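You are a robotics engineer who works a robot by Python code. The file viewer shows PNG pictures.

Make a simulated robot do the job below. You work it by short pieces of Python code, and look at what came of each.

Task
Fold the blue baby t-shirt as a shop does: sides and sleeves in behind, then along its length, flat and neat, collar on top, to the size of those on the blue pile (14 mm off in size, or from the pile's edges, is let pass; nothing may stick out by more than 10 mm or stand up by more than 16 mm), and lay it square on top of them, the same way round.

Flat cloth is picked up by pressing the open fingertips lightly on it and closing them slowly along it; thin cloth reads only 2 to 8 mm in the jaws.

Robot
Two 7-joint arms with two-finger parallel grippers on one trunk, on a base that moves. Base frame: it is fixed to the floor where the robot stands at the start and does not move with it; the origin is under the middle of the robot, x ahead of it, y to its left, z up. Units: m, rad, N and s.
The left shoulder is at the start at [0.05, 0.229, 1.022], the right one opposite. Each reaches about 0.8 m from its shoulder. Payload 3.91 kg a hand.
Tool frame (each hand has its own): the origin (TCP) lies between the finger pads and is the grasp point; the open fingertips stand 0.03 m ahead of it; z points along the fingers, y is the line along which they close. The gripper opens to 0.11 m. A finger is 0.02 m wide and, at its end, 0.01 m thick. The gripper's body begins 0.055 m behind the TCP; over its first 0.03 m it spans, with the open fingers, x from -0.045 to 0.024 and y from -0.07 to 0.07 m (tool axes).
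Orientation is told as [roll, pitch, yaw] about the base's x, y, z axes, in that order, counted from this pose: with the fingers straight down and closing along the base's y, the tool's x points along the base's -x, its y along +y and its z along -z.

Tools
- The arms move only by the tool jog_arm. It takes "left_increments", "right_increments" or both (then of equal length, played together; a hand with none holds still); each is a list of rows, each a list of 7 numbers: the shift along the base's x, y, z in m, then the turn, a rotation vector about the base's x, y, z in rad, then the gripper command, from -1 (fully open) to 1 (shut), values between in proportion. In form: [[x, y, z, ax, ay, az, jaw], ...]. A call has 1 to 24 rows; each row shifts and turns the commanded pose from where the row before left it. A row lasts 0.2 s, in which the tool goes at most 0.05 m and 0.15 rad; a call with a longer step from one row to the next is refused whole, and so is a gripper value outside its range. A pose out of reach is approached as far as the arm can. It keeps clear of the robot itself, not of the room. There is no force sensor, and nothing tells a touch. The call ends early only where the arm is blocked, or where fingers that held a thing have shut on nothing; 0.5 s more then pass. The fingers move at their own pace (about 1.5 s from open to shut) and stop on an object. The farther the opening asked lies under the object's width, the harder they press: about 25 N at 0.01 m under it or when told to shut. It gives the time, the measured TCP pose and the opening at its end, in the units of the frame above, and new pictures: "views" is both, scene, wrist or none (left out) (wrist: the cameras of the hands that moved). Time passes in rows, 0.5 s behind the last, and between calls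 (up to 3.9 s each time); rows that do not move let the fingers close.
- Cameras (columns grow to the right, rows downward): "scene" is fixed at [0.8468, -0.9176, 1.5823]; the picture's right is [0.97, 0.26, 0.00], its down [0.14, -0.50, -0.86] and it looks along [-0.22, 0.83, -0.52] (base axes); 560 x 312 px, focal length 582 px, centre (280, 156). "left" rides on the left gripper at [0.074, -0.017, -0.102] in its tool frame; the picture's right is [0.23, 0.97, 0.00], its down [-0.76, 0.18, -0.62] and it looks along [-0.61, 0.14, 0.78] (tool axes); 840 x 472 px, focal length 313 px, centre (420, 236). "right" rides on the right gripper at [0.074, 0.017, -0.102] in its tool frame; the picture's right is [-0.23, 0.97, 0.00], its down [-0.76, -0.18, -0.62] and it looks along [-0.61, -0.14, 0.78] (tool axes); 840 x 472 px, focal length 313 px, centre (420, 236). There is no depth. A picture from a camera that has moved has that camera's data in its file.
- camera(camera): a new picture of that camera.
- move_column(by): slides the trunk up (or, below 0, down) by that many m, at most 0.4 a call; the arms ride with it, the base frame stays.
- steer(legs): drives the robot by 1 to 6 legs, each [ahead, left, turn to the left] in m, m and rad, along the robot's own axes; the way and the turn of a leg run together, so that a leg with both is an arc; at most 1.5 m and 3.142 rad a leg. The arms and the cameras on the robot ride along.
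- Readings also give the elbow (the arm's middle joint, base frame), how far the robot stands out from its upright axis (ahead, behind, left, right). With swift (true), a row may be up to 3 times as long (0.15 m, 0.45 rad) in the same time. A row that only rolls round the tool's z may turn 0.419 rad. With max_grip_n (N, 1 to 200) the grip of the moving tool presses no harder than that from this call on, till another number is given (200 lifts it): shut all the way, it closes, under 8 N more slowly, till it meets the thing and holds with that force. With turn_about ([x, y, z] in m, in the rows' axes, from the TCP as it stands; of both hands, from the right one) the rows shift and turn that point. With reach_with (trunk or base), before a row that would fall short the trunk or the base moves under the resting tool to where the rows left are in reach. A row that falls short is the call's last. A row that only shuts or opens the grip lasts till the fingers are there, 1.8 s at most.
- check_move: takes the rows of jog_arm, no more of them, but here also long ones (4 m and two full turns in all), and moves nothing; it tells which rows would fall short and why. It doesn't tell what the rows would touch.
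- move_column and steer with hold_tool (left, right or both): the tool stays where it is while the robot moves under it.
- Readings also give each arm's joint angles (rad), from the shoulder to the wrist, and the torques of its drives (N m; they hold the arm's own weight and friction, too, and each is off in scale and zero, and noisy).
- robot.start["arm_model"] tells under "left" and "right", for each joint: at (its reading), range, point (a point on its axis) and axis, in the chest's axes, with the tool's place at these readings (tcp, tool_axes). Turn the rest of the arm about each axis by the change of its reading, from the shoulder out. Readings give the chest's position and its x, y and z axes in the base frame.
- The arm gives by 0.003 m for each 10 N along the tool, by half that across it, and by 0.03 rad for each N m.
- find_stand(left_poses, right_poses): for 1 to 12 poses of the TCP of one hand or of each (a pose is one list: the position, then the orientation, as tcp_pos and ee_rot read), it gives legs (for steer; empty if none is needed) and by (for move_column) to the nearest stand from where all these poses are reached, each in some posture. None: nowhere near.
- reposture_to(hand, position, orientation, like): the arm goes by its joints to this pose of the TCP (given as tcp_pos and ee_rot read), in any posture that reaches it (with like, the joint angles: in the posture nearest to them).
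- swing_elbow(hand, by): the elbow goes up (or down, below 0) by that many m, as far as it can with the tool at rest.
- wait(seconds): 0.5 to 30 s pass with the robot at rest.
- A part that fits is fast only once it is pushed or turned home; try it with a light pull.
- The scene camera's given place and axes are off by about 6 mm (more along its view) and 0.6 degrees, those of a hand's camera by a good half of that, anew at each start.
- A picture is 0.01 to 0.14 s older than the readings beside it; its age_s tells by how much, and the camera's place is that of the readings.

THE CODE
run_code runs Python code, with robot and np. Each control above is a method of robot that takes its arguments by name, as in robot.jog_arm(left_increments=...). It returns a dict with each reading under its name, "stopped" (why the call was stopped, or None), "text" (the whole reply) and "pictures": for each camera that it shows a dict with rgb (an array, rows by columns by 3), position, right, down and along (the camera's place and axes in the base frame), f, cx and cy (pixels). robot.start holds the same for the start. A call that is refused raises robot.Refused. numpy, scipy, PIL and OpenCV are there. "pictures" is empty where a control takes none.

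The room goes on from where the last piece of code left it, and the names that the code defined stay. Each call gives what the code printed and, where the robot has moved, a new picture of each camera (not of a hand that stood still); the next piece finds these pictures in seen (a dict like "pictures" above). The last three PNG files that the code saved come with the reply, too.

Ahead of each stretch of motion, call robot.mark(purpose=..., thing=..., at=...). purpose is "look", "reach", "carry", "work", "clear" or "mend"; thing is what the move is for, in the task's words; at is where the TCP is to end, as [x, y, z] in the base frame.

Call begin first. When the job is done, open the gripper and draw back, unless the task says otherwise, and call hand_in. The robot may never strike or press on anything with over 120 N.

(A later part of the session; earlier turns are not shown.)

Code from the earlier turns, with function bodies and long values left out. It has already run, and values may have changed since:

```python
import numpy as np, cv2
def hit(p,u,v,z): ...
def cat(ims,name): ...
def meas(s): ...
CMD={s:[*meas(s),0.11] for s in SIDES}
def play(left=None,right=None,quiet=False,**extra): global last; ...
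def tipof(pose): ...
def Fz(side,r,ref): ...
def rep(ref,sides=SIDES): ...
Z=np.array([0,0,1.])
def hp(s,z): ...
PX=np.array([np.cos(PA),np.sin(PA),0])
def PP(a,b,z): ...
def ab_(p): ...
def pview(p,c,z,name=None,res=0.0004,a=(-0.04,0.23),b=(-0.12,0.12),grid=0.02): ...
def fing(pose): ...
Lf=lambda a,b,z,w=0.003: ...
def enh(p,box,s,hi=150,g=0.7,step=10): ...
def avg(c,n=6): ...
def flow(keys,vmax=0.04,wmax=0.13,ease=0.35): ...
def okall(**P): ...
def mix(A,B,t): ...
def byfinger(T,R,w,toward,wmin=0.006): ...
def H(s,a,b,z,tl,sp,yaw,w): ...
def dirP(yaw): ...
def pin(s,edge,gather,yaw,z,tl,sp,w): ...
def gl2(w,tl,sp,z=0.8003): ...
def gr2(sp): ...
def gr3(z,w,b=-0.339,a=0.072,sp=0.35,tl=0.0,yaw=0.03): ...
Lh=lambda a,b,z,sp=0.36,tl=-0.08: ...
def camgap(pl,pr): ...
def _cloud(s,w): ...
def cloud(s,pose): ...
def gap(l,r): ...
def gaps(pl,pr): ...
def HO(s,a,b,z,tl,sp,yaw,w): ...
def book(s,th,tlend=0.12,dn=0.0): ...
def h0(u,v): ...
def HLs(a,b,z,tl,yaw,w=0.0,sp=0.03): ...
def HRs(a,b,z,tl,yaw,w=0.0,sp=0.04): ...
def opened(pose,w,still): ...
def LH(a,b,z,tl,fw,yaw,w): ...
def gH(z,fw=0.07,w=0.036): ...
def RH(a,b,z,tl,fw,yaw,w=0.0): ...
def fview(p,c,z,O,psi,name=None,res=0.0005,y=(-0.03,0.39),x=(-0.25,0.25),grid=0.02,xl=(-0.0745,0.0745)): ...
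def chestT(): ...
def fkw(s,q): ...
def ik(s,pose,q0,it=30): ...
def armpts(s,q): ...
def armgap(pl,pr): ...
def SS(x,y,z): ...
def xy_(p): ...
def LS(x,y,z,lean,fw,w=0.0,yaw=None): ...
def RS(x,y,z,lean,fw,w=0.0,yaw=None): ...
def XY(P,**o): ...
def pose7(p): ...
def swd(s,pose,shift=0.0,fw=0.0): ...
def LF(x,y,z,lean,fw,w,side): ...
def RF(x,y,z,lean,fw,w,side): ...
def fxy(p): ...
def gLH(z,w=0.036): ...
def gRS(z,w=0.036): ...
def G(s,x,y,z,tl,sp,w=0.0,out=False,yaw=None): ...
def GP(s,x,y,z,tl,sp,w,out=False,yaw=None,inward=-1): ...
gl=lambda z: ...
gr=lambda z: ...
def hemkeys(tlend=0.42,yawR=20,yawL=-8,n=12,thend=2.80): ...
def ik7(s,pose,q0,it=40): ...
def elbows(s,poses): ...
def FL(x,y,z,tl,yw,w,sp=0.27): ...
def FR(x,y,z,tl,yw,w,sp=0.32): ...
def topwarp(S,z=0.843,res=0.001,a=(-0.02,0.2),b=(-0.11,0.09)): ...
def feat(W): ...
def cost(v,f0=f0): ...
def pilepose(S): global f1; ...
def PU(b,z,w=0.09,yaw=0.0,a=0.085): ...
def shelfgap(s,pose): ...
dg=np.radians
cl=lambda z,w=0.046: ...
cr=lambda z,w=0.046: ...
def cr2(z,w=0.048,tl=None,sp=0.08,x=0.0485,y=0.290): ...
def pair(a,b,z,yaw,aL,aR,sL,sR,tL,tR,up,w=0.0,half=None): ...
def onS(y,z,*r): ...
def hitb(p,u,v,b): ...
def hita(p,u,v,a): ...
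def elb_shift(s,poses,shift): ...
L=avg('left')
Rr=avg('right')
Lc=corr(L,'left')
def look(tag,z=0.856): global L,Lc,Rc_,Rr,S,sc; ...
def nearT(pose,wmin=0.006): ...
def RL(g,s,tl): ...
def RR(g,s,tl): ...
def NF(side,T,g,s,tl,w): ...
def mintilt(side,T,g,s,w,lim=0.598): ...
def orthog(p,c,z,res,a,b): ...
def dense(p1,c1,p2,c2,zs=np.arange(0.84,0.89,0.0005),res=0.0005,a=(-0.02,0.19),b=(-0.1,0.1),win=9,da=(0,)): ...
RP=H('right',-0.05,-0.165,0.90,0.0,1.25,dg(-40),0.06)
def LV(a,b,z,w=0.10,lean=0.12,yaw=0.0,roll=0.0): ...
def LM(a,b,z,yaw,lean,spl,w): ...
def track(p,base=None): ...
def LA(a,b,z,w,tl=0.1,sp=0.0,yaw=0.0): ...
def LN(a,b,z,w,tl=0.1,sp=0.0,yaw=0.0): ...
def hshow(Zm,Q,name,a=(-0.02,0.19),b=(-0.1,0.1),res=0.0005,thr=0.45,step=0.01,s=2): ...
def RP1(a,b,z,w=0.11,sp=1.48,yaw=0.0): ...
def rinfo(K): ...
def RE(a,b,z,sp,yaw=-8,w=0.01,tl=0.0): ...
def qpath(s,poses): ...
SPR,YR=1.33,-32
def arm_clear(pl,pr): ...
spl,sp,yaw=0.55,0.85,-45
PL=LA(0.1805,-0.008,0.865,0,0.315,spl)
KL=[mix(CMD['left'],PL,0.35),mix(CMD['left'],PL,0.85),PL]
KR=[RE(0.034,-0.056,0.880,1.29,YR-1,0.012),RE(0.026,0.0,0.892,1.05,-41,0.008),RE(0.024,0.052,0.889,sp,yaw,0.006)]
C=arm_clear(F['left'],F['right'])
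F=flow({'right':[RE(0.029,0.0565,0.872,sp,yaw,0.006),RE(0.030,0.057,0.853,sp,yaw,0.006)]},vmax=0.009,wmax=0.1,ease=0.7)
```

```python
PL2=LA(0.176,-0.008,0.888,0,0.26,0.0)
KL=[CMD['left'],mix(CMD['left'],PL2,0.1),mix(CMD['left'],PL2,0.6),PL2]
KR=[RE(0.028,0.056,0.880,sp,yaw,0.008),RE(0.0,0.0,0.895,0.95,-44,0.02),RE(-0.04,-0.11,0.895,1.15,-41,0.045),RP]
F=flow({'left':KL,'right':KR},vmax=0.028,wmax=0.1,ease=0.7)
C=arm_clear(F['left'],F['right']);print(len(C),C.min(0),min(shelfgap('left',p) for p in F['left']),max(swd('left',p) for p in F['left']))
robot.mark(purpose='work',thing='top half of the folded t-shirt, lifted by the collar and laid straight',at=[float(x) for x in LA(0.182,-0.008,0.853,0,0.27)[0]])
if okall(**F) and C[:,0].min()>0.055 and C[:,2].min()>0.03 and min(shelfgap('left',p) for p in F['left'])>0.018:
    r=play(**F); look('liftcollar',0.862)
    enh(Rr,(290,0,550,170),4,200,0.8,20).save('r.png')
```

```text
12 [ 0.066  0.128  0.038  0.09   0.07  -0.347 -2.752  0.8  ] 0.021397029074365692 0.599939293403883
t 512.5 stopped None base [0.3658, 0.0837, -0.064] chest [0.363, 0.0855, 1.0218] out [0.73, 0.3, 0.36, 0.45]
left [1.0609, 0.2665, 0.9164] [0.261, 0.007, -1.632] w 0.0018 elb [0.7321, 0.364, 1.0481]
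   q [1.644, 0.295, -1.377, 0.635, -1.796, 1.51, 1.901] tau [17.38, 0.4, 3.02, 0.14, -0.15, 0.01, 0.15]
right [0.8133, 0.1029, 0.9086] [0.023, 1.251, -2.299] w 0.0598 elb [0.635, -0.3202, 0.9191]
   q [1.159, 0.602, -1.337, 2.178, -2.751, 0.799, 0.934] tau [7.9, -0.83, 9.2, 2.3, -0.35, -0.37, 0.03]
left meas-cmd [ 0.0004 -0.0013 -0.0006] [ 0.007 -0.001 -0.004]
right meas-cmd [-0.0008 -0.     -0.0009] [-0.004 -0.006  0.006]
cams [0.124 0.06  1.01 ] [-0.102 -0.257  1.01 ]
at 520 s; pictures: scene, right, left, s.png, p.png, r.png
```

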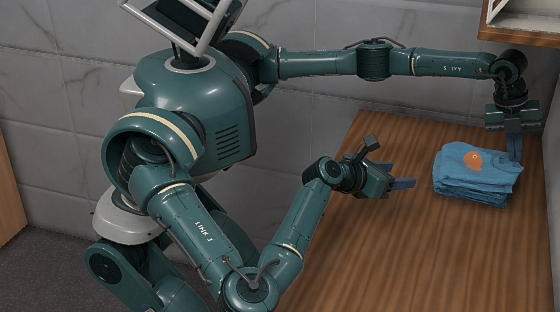

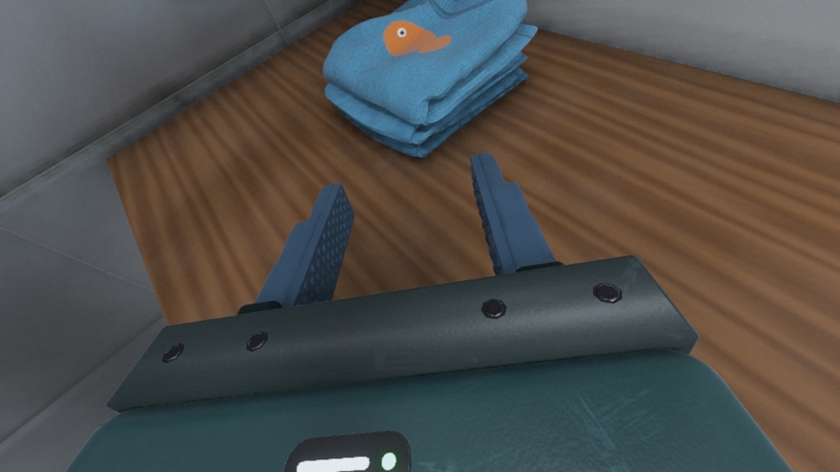

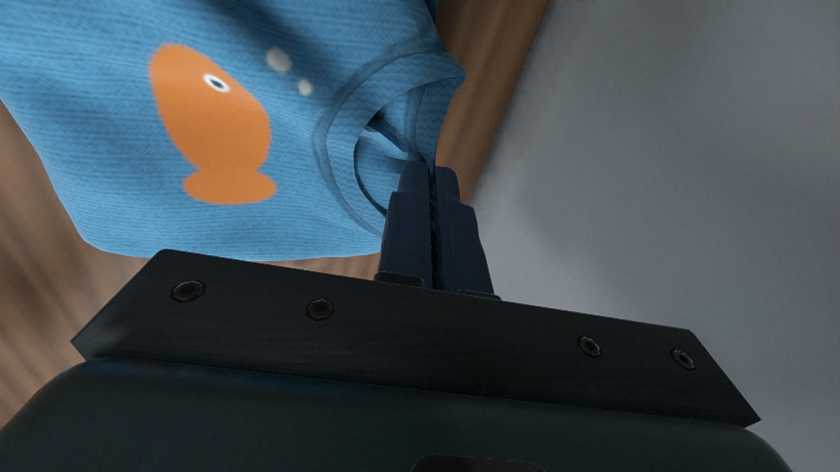

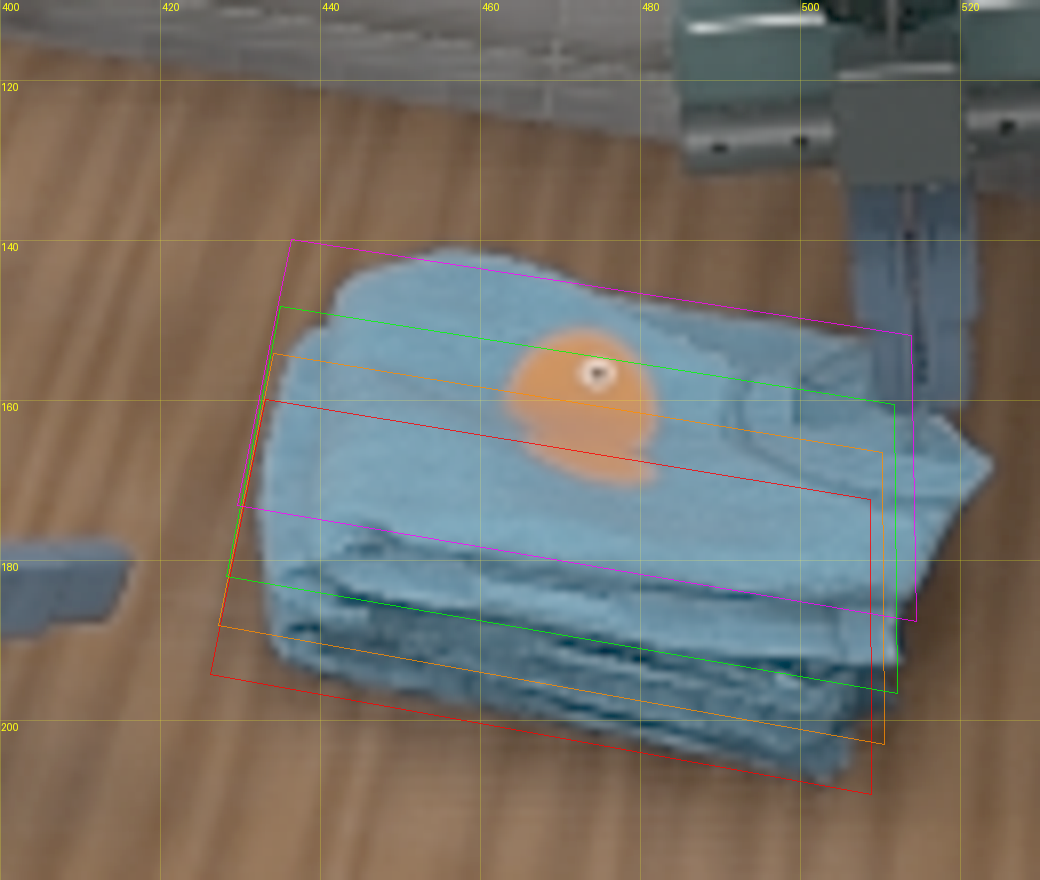

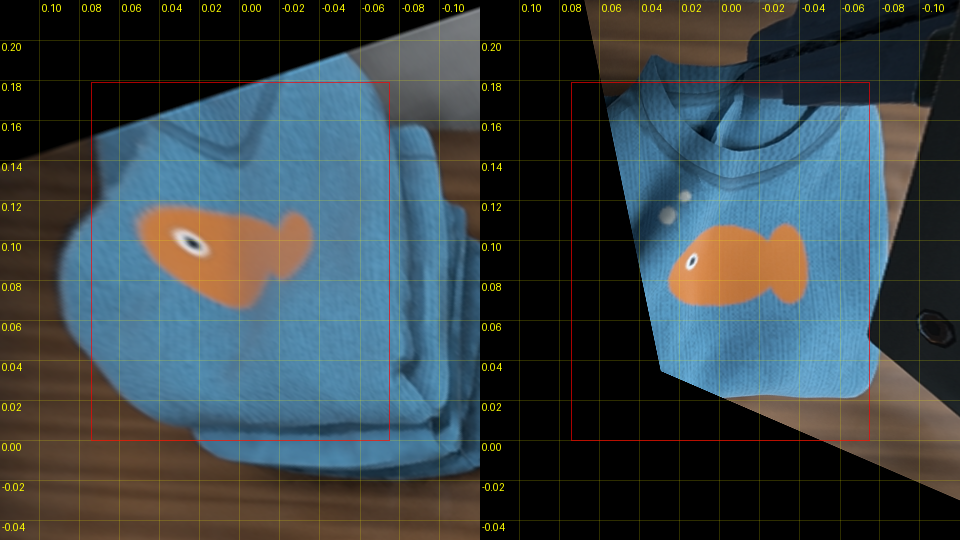

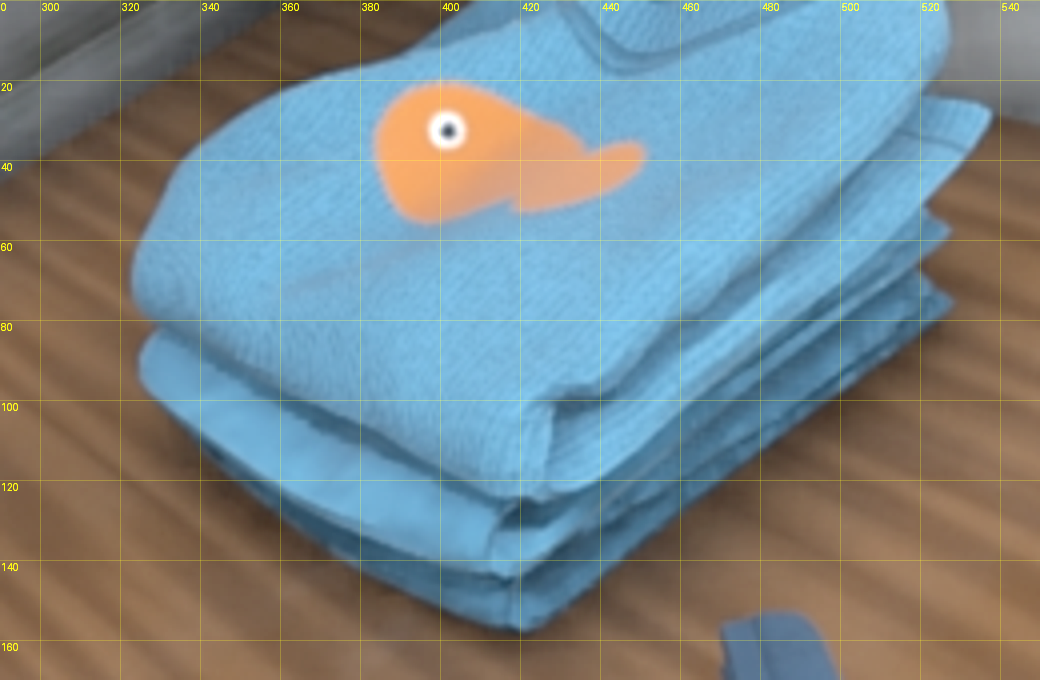

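```python
Pd=LA(0.180,-0.007,0.857,0,0.27)
F=flow({'left':[LA(0.179,-0.0075,0.872,0,0.265),Pd]},vmax=0.009,wmax=0.1,ease=0.7)
Tn=nearT(Pd,0.003); Rd=Pd[1]
op=[byfinger(Tn,Rd,0.010,-PX)]*2+[byfinger(Tn+PX*0.001+Z*0.002,Rd,0.018,-PX),byfinger(Tn+PX*0.001+Z*0.010,Rd,0.022,-PX),byfinger(Tn+Z*0.020,Rd,0.022,-PX),byfinger(Tn-PX*0.003+Z*0.026,Rd,0.022,-PX)]
F['left']+=op
print(np.round([swd('left',p) for p in F['left']],3),max(np.array([ab_(x) for x in cloud('left',p)[::5]])[:,0].max() for p in F['left']),min(shelfgap('left',p) for p in F['left']))
if okall(**F):
    r=play(**F); look('relcollar',0.856)
    enh(Rr,(290,0,550,170),4,200,0.8,20).save('r.png')
```

```text
[0.592 0.592 0.591 0.59  0.594 0.594 0.599 0.601 0.602 0.599] 0.2359113850389035 0.024179356125418217
t 526.6 stopped None base [0.3658, 0.0837, -0.064] chest [0.363, 0.0854, 1.0218] out [0.74, 0.3, 0.34, 0.45]
left [1.0708, 0.267, 0.9138] [0.265, 0.009, -1.632] w 0.0224 elb [0.7341, 0.3462, 1.049]
   q [1.649, 0.236, -1.379, 0.511, -1.796, 1.485, 1.836] tau [17.83, -0.09, 2.38, -0.22, -0.09, 0.03, 0.05]
right [0.8134, 0.1034, 0.9087] [0.023, 1.251, -2.299] w 0.0598 elb [0.635, -0.3202, 0.9191]
   q [1.161, 0.6, -1.337, 2.176, -2.751, 0.801, 0.934] tau [8.06, -0.15, 9.04, 2.51, -0.36, -0.34, 0.02]
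left meas-cmd [ 0.0003 -0.0013 -0.0006] [ 0.009  0.004 -0.004]
cams [0.133 0.061 1.007] [-0.102 -0.257  1.01 ]
at 527 s; pictures: scene, left, s.png, p.png, r.png
```

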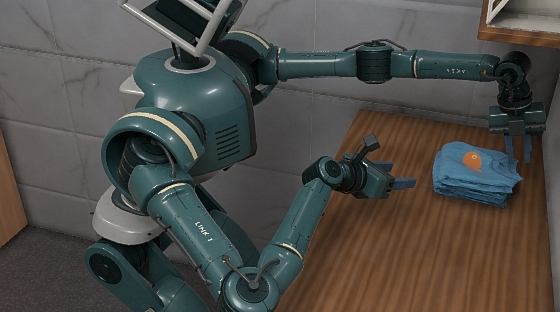

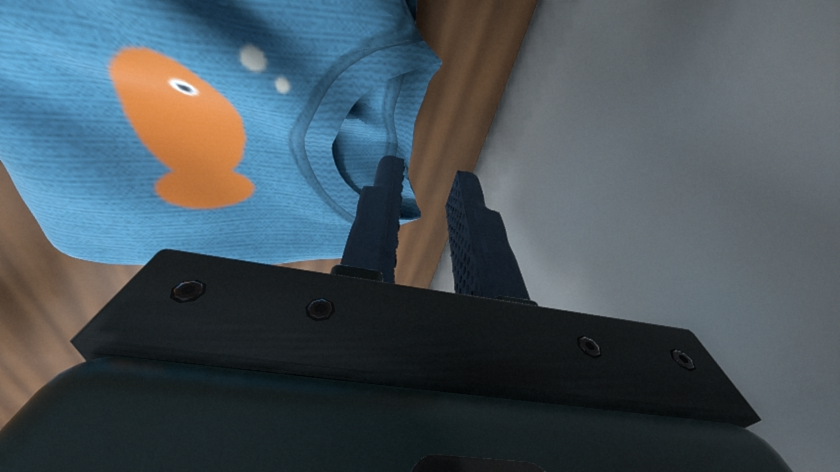

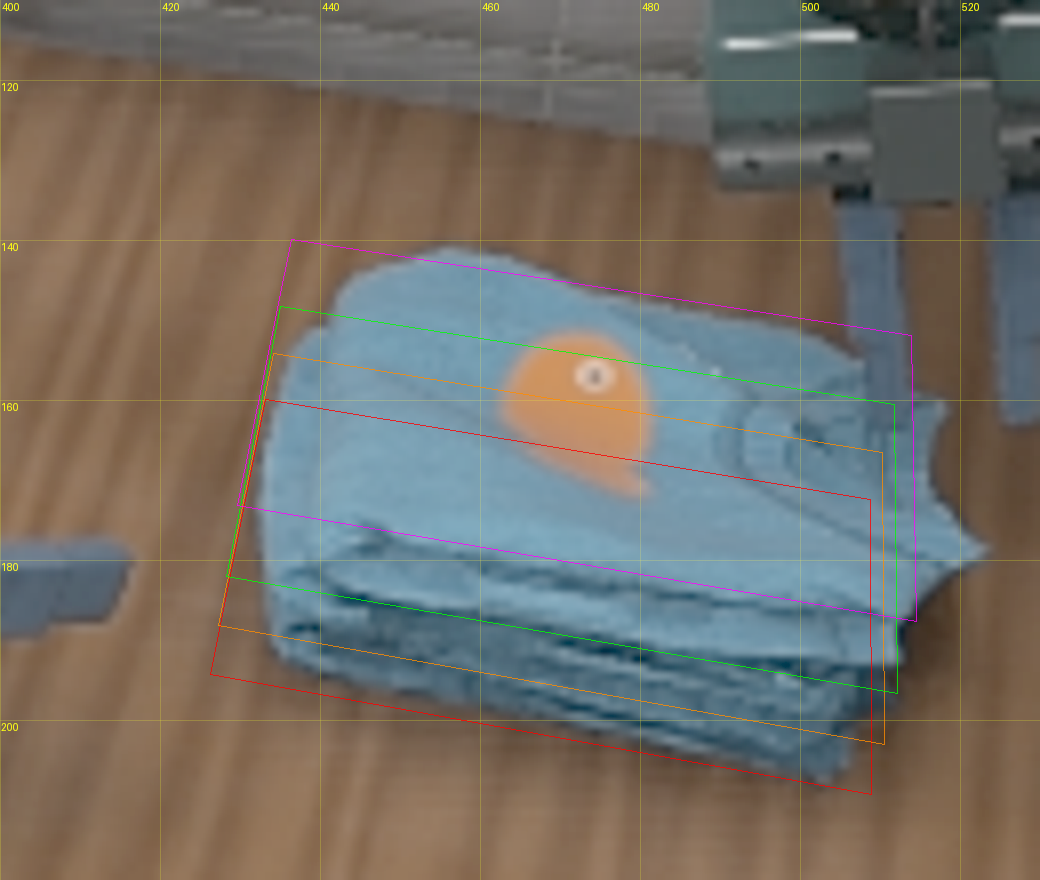

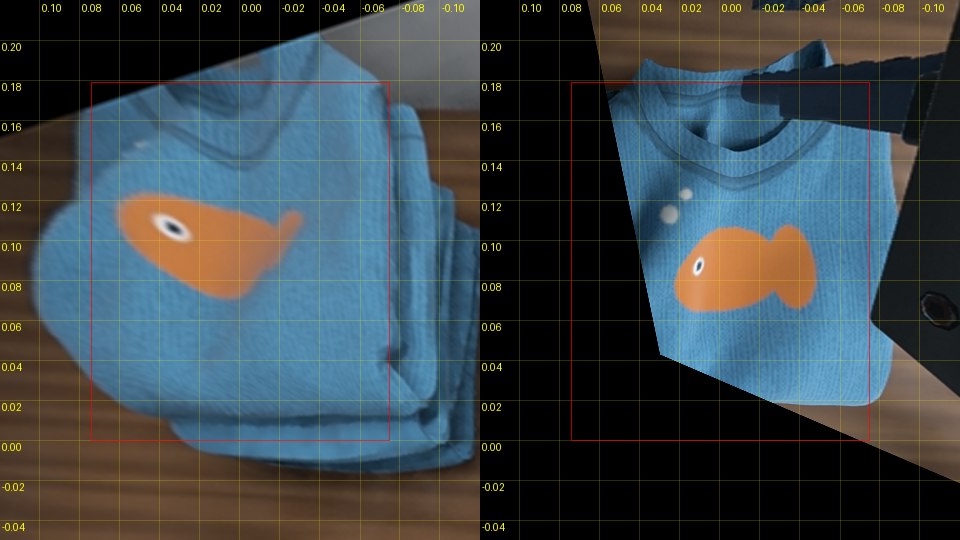

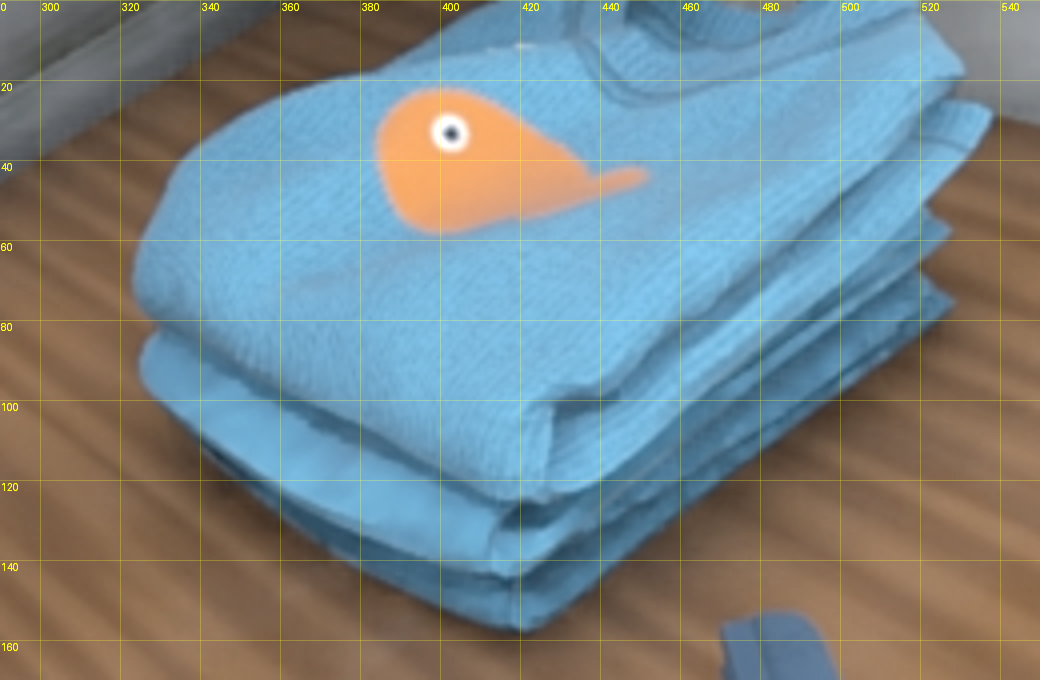

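```python
La=L
P1=LA(0.10,0.02,0.888,0.03,0.18,-0.25)
F=flow({'left':[P1]},vmax=0.02,wmax=0.08,ease=0.7)
print(min(shelfgap('left',p) for p in F['left']),np.round([min(f[2] for f in fing(p)) for p in F['left']],3),elbows('left',F['left'])[-1])
robot.mark(purpose='reach',thing='fold of the blue baby t-shirt, to draw it square onto the pile',at=[float(x) for x in LA(0.03,0,0.846,0.03,0.2)[0]])
if okall(**F) and min(shelfgap('left',p) for p in F['left'])>0.015:
    r=play(**F); look('mid',0.858); Lb=L
    Z1,Q1=dense(La,'left',L,'left',a=(0.0,0.21),da=(-0.001,0,0.001),win=6);hshow(Z1,Q1,'h1.png',a=(0.0,0.21))
    pview(L,'left',0.858,'p.png',res=0.0003,a=(-0.02,0.22),b=(-0.11,0.11))
```

```text
0.02270689510664159 [0.882 0.882 0.883 0.884 0.884] [-0.186  0.129  1.05   2.192  1.14 ]
t 528.8 stopped None base [0.3658, 0.0837, -0.064] chest [0.363, 0.0855, 1.0218] out [0.66, 0.3, 0.42, 0.45]
left [0.9886, 0.2909, 0.9156] [0.185, 0.253, -1.588] w 0.0297 elb [0.715, 0.423, 1.049]
   q [1.662, 0.492, -1.477, 1.136, -1.871, 1.737, 2.189] tau [15.74, -0.74, 4.67, -1.29, -0.38, 0.24, 0.15]
right [0.8134, 0.1034, 0.9087] [0.023, 1.251, -2.299] w 0.0598 elb [0.635, -0.3202, 0.9191]
   q [1.161, 0.6, -1.337, 2.176, -2.751, 0.801, 0.934] tau [7.76, -0.89, 8.95, 2.93, -0.31, -0.38, 0.0]
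left meas-cmd [ 0.0002 -0.0017 -0.001 ] [ 0.007  0.001 -0.005]
cams [0.056 0.053 1.027] [-0.102 -0.257  1.01 ]
at 529 s; pictures: scene, left, s.png, h1.png, p.png
```

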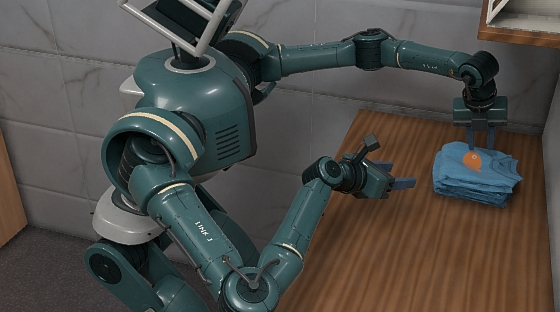

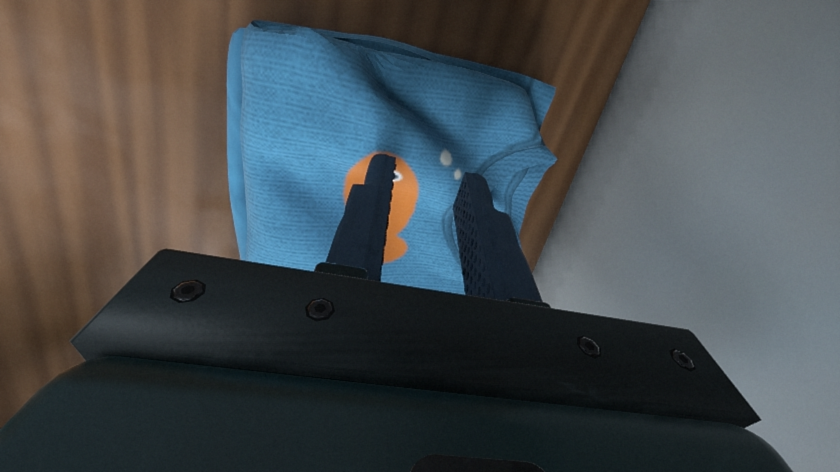

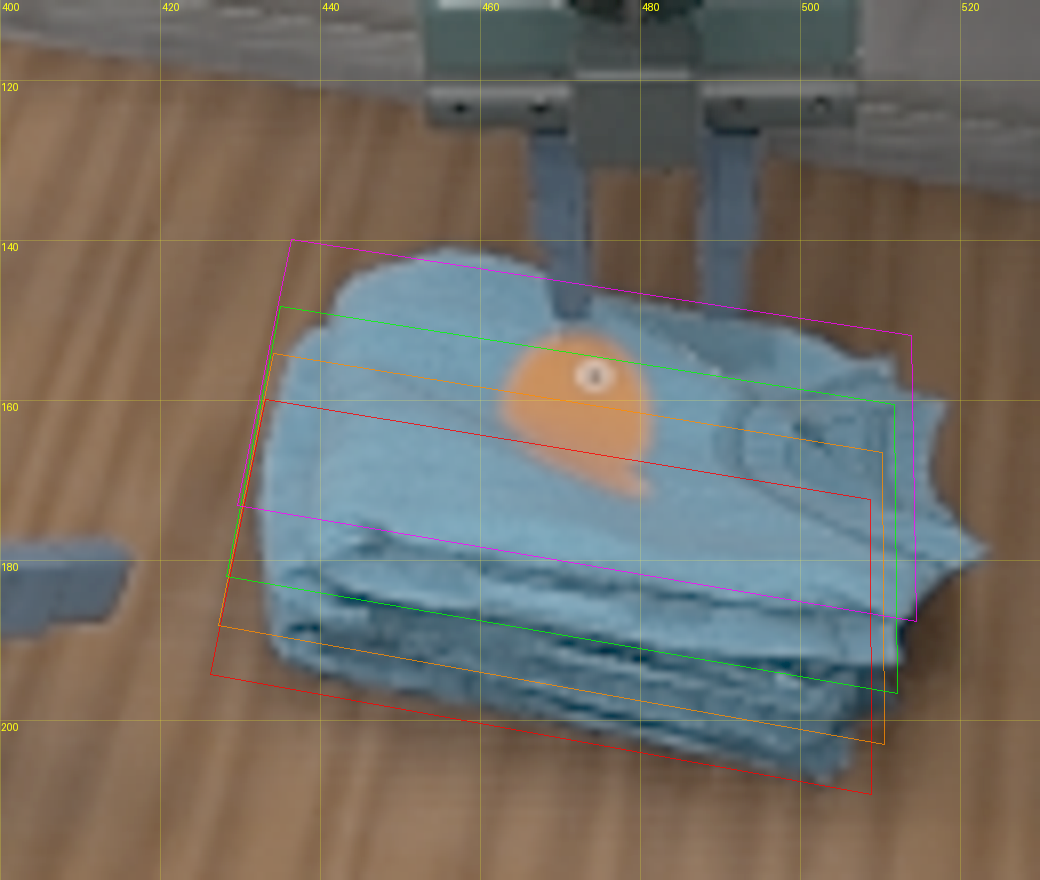

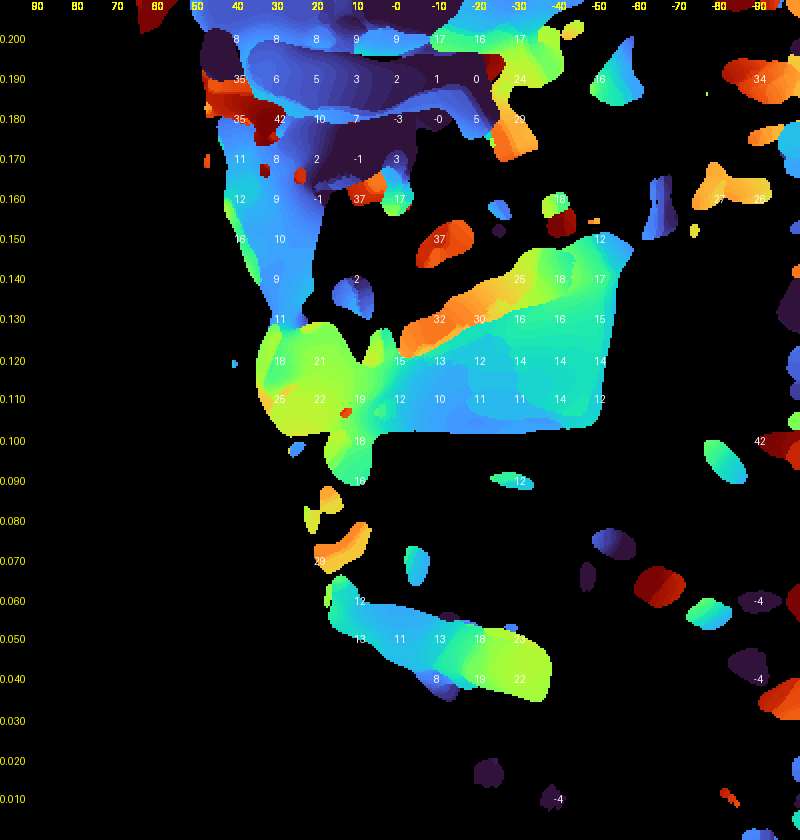

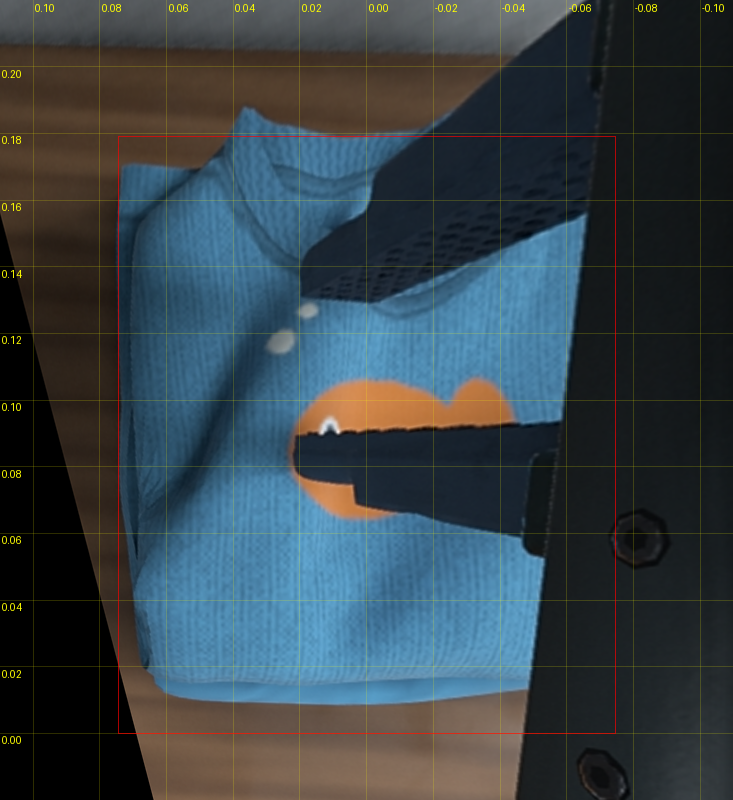

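```python
RB3=Rr; TR={'pile near R':((418,150),0.81),'pile near L':((330,93),0.825),'pile far R':((523,77),0.81),'hem R':((533,29),0.853),'eye':((402,33),0.866),'fold R':((422,115),0.856),'fold L':((328,72),0.852)}
robot.mark(purpose='mend',thing='left shoulder of the folded t-shirt, to draw out a wrinkle',at=[float(x) for x in LN(0.150,0.051,0.85,0.03,0.2)[0]])
F=flow({'left':[LN(0.124,0.045,0.880,0.03,0.2,-0.06),LN(0.132,0.051,0.865,0.03,0.2),LN(0.133,0.051,0.8505,0.03,0.2)]},vmax=0.014,wmax=0.08,ease=0.8)
print(min(shelfgap('left',p) for p in F['left']),swd('left',LN(0.153,0.051,0.85,0.03,0.2)))
if okall(**F) and min(shelfgap('left',p) for p in F['left'])>0.015:
    r=play(**F,quiet=True); ref=last; L0=avg('left')
    F=flow({'left':[LN(0.142,0.0515,0.8505,0.03,0.2)]},vmax=0.003,wmax=0.08,ease=0.4)
    r=play(**F,quiet=True); rep(ref,['left']); look('lsh1'); print(track(Rr,RB3))
    cat([pview(L0,'left',0.856,None,res=0.0004,a=(-0.01,0.21),b=(-0.08,0.1)),pview(L,'left',0.856,None,res=0.0004,a=(-0.01,0.21),b=(-0.08,0.1))],'p.png')
```

```text
0.022184004514992806 0.6000492004383047
left tip z cmd 0.8545 meas 0.8544 d [ 0.0007 -0.0012 -0.0001] Fz -0.6 [16.99, -0.22, 2.91, -0.2, -0.23, -0.06, 0.08] w 0.0297
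cams [0.118 0.12  0.98 ] [-0.102 -0.257  1.01 ]
{'pile near R': (1.8, 0.4, -2.3), 'pile near L': (4.5, 2.8, -2.7), 'pile far R': (2.0, 1.5, -0.7), 'hem R': (3.1, 2.8, -0.8), 'eye': (5.1, 4.4, -1.7), 'fold R': (2.3, 1.3, -2.6), 'fold L': (5.0, 3.3, -3.3)}
at 532 s; pictures: scene, left, s.png, p.png
```

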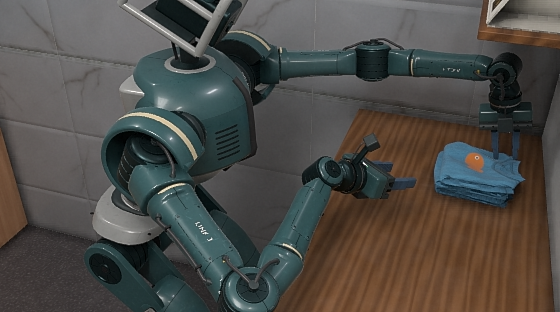

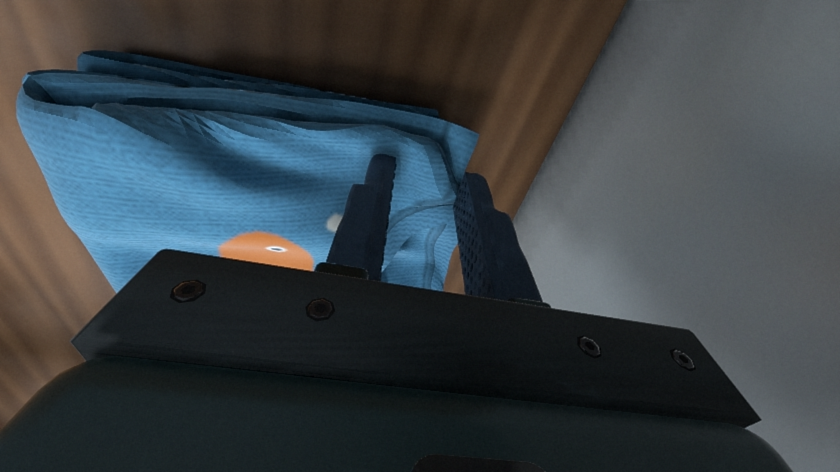

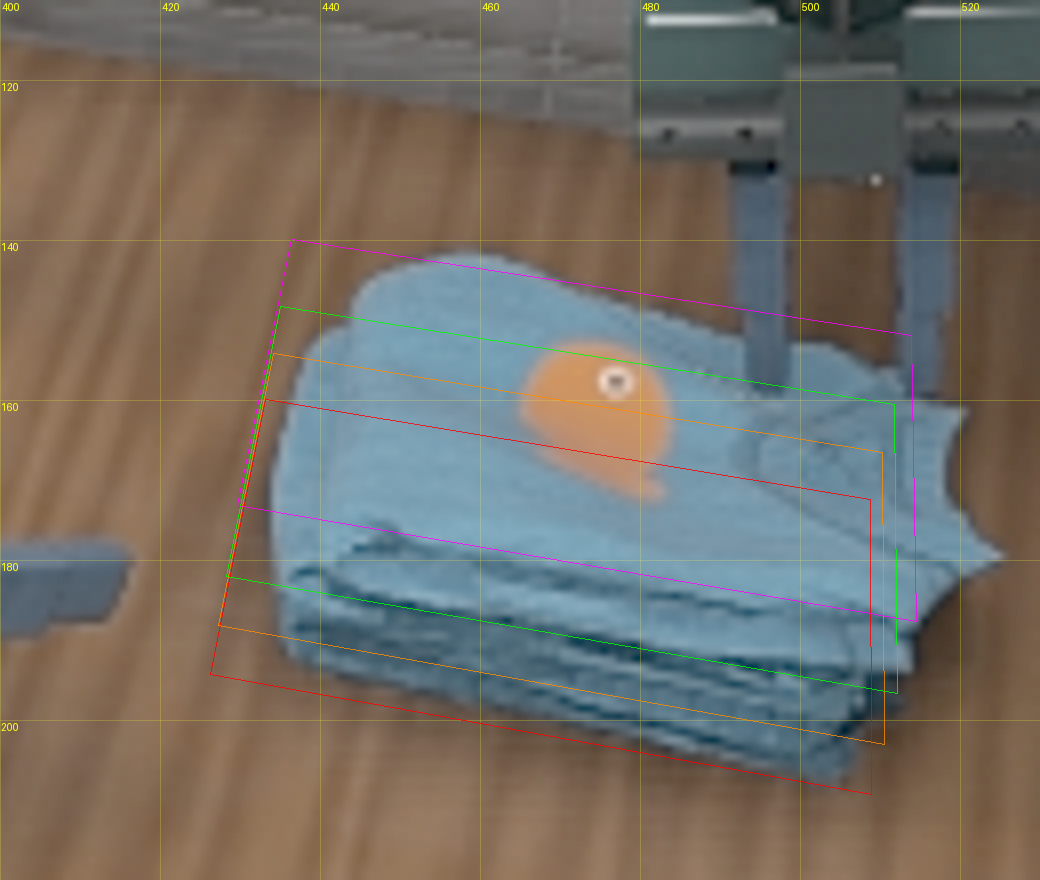

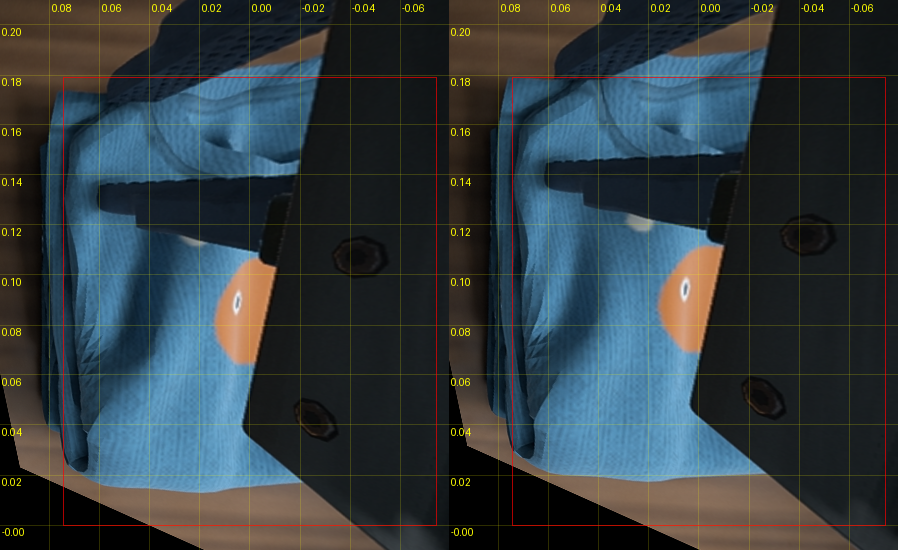

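```python
enh(L,(330,80,530,290),5,150,0.8,10).save('l.png'); enh(L,(0,30,500,200),3,110,0.8,20).save('l2.png')
print(fing(meas('left')[:2]+(0.0297,)) if isinstance(meas('left'),tuple) else fing([*meas('left')[:2],0.0297]))
for nm,(u,v) in {'sh corner':(438,140),'seam mid':(452,180),'band corner':(455,204),'hem corner':(478,133)}.items():
    print(nm,[ab_(hit(Lc,u,v,z)).round(4).tolist() for z in (0.85,0.856)])
```

```text
[array([0.1428, 0.0506, 0.8505]), array([0.1817, 0.0504, 0.8583])]
sh corner [[0.1634, 0.0689, 0.85], [0.1613, 0.0712, 0.856]]
seam mid [[0.1758, 0.0498, 0.85], [0.1731, 0.053, 0.856]]
band corner [[0.1817, 0.0359, 0.85], [0.1787, 0.0398, 0.856]]
hem corner [[0.181, 0.0746, 0.85], [0.1781, 0.0767, 0.856]]
at 532 s; pictures: l.png, l2.png
```

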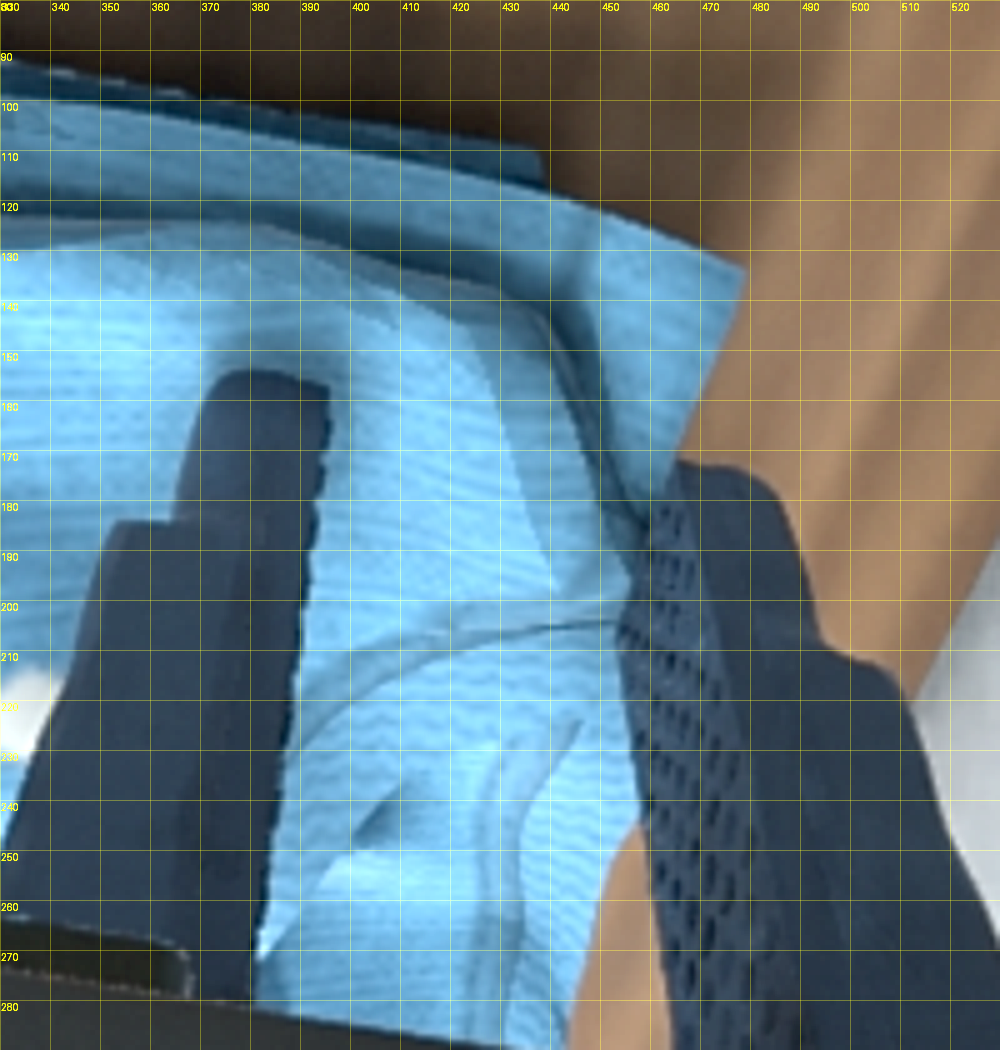

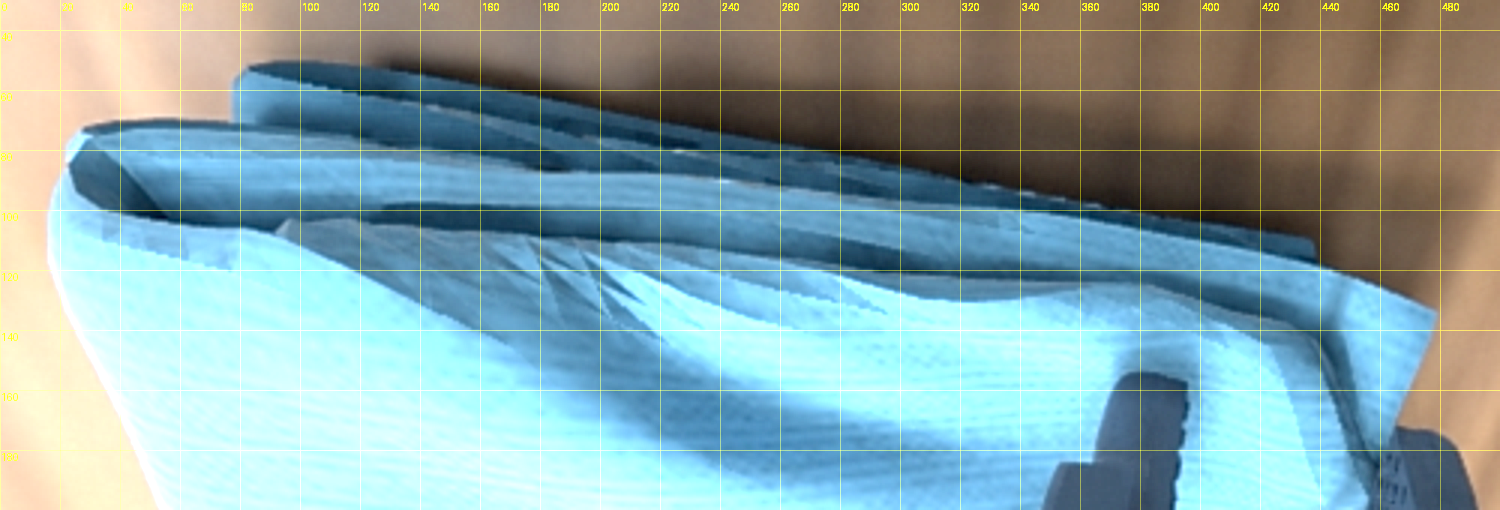

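```python
YS=dg(22);TLS=0.15
def LS_(a,b,z,w): return LN(a,b,z,w,TLS,0.0,YS)
P=LS_(0.1505,0.0505,0.8497,0.024);print(fing(P),swd('left',P))
F=flow({'left':[LN(0.1425,0.0515,0.861,0.029,0.2),LN(0.148,0.051,0.865,0.025,0.17,0,dg(15)),LS_(0.1505,0.0505,0.860,0.024),P]},vmax=0.007,wmax=0.1,ease=0.4)
if okall(**F):
    r=play(**F,quiet=True); L0=avg('left'); rep(ref,['left'])
    r=play(left=[LS_(0.1505,0.0505,0.8497,w) for w in (0.0205,0.017,0.0135)],quiet=True); rep(ref,['left'])
    look('lsh2'); print(track(Rr,RB3))
    cat([enh(L0,(350,90,510,250),4,150,0.8,20),enh(L,(350,90,510,250),4,150,0.8,20)],'p.png')
```

```text
[array([0.1505, 0.0505, 0.8497]), array([0.1817, 0.0632, 0.8544])] 0.6049712161455195
left tip z cmd 0.8521 meas 0.8517 d [-0.     -0.002  -0.0003] Fz 1.0 [16.22, 0.23, 1.61, 0.27, -0.11, -0.02, 0.14] w 0.0217
left tip z cmd 0.8513 meas 0.8506 d [ 0.0008 -0.0015 -0.0007] Fz 0.6 [16.63, -0.19, 1.97, -0.05, 0.0, 0.36, 0.1] w 0.0136
cams [0.099 0.111 0.975] [-0.102 -0.257  1.01 ]
{'pile near R': (1.7, 0.9, -1.5), 'pile near L': (3.9, 2.8, -1.8), 'pile far R': (1.9, 1.7, -0.3), 'hem R': (2.9, 2.9, -0.4), 'eye': (4.6, 4.3, -1.0), 'fold R': (2.5, 2.2, -1.8), 'fold L': (4.2, 3.1, -2.3)}
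at 535 s; pictures: scene, left, s.png, p.png
```

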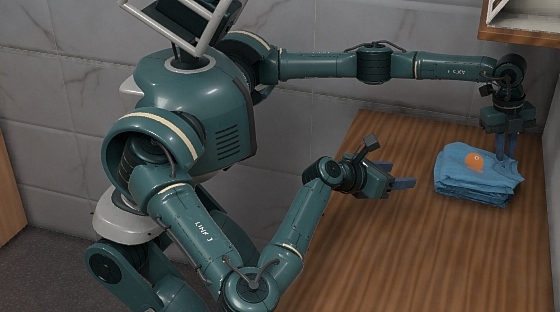

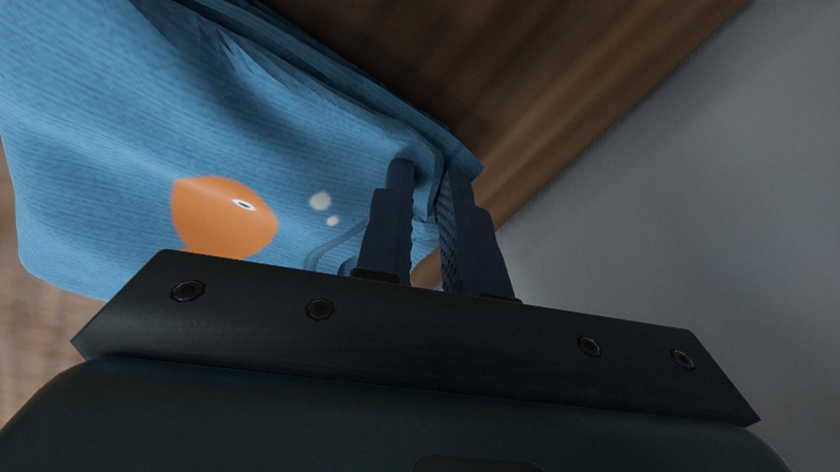

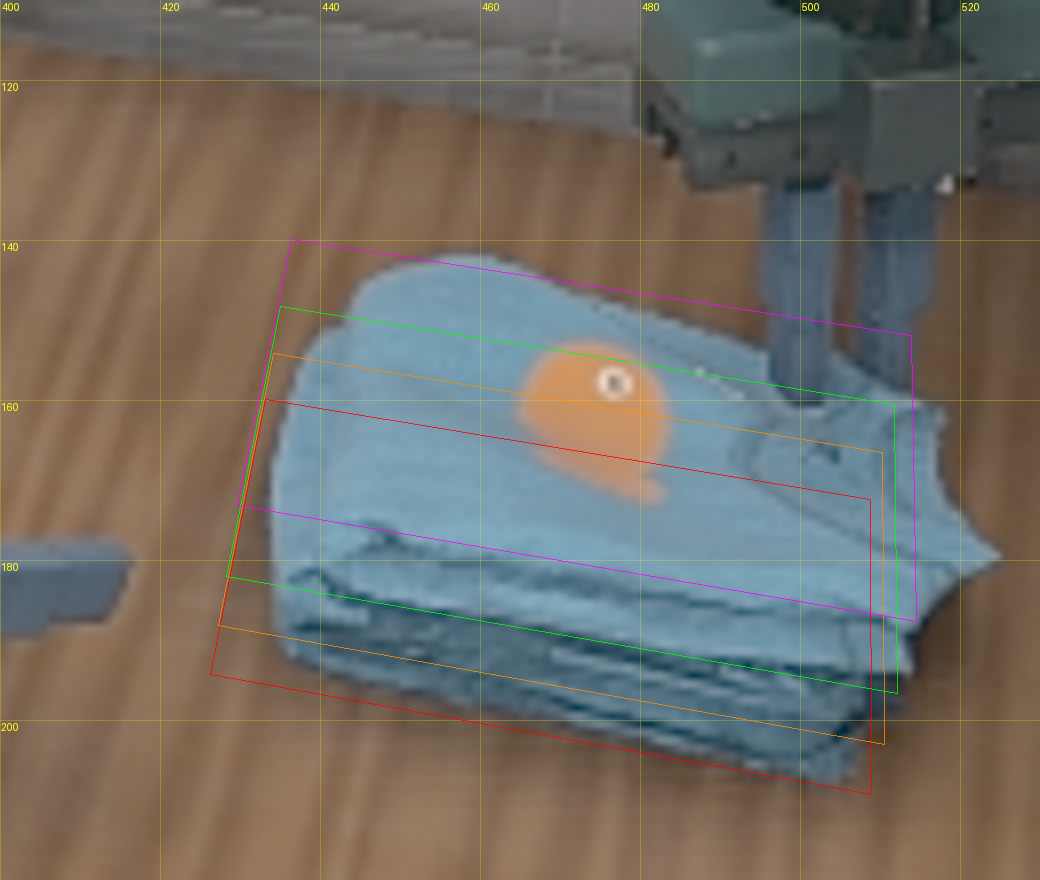

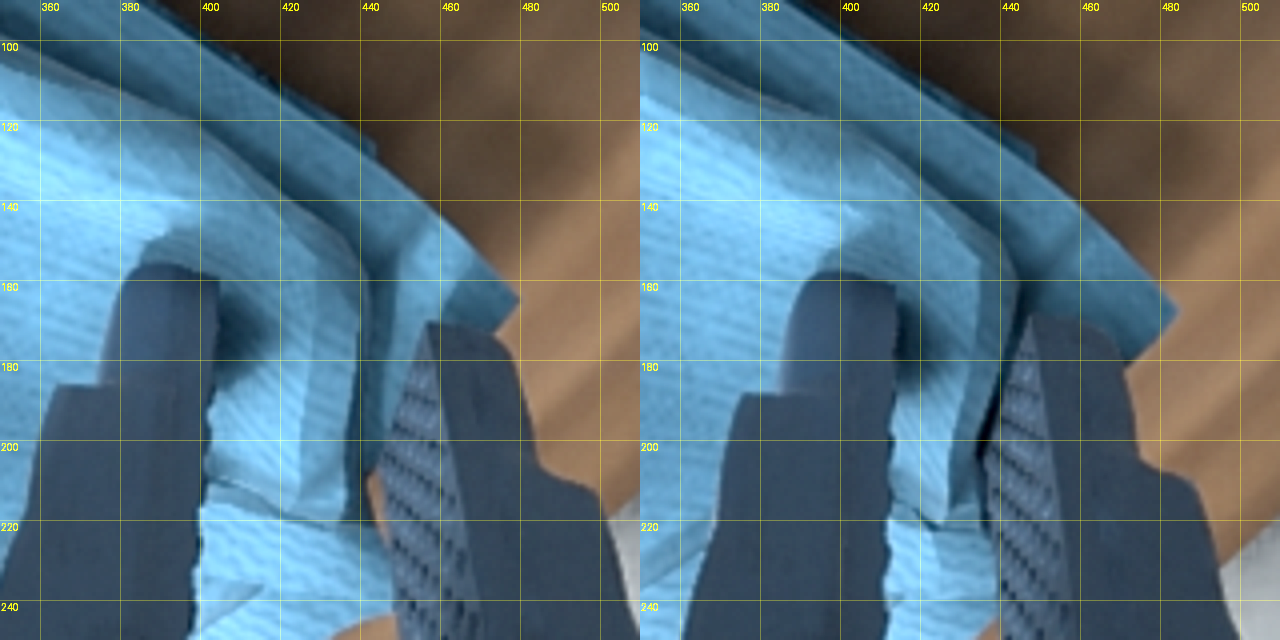

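```python
Rs=LS_(0,0,0,0)[1]
F={'left':[LS_(0.1505,0.0505,0.8497,w) for w in (0.010,0.0065)]+[byfinger(PP(0.1505,0.0505,0.8499),Rs,0.0,-PX,wmin=0.004)]*3}
r=play(**F,quiet=True); print('w',last['left_width']); L0=avg('left')
T=ab_(tipof(CMD['left']));print(T.round(4))
F=flow({'left':[LA(T[0]+0.003,T[1],T[2]+0.006,0,0.16,0,YS),LA(T[0]+0.010,T[1]+0.0005,T[2]+0.011,0,0.19,0,YS)]},vmax=0.004,wmax=0.05,ease=0.5)
if okall(**F): r=play(**F,quiet=True)
rep(ref,['left']); look('lsh3'); print(track(Rr,RB3))
cat([enh(L0,(350,90,510,250),4,150,0.8,20),enh(L,(350,90,510,250),4,150,0.8,20)],'p.png')
```

```text
w 0.0024
[0.1569 0.0531 0.8509]
left tip z cmd 0.8619 meas 0.8611 d [ 0.0013 -0.0015 -0.0007] Fz -0.6 [17.1, 0.19, 2.49, 0.44, -0.1, -0.01, 0.17] w 0.0024
cams [0.1   0.11  0.982] [-0.102 -0.257  1.01 ]
{'pile near R': (1.9, 1.3, -1.4), 'pile near L': (4.3, 2.9, -2.2), 'pile far R': (2.0, 1.8, -0.3), 'hem R': (3.1, 3.7, 0.4), 'eye': (9.2, 7.8, -3.3), 'fold R': (4.3, 2.5, -4.8), 'fold L': (7.3, 4.5, -5.3)}
at 545 s; pictures: scene, left, s.png, p.png
```

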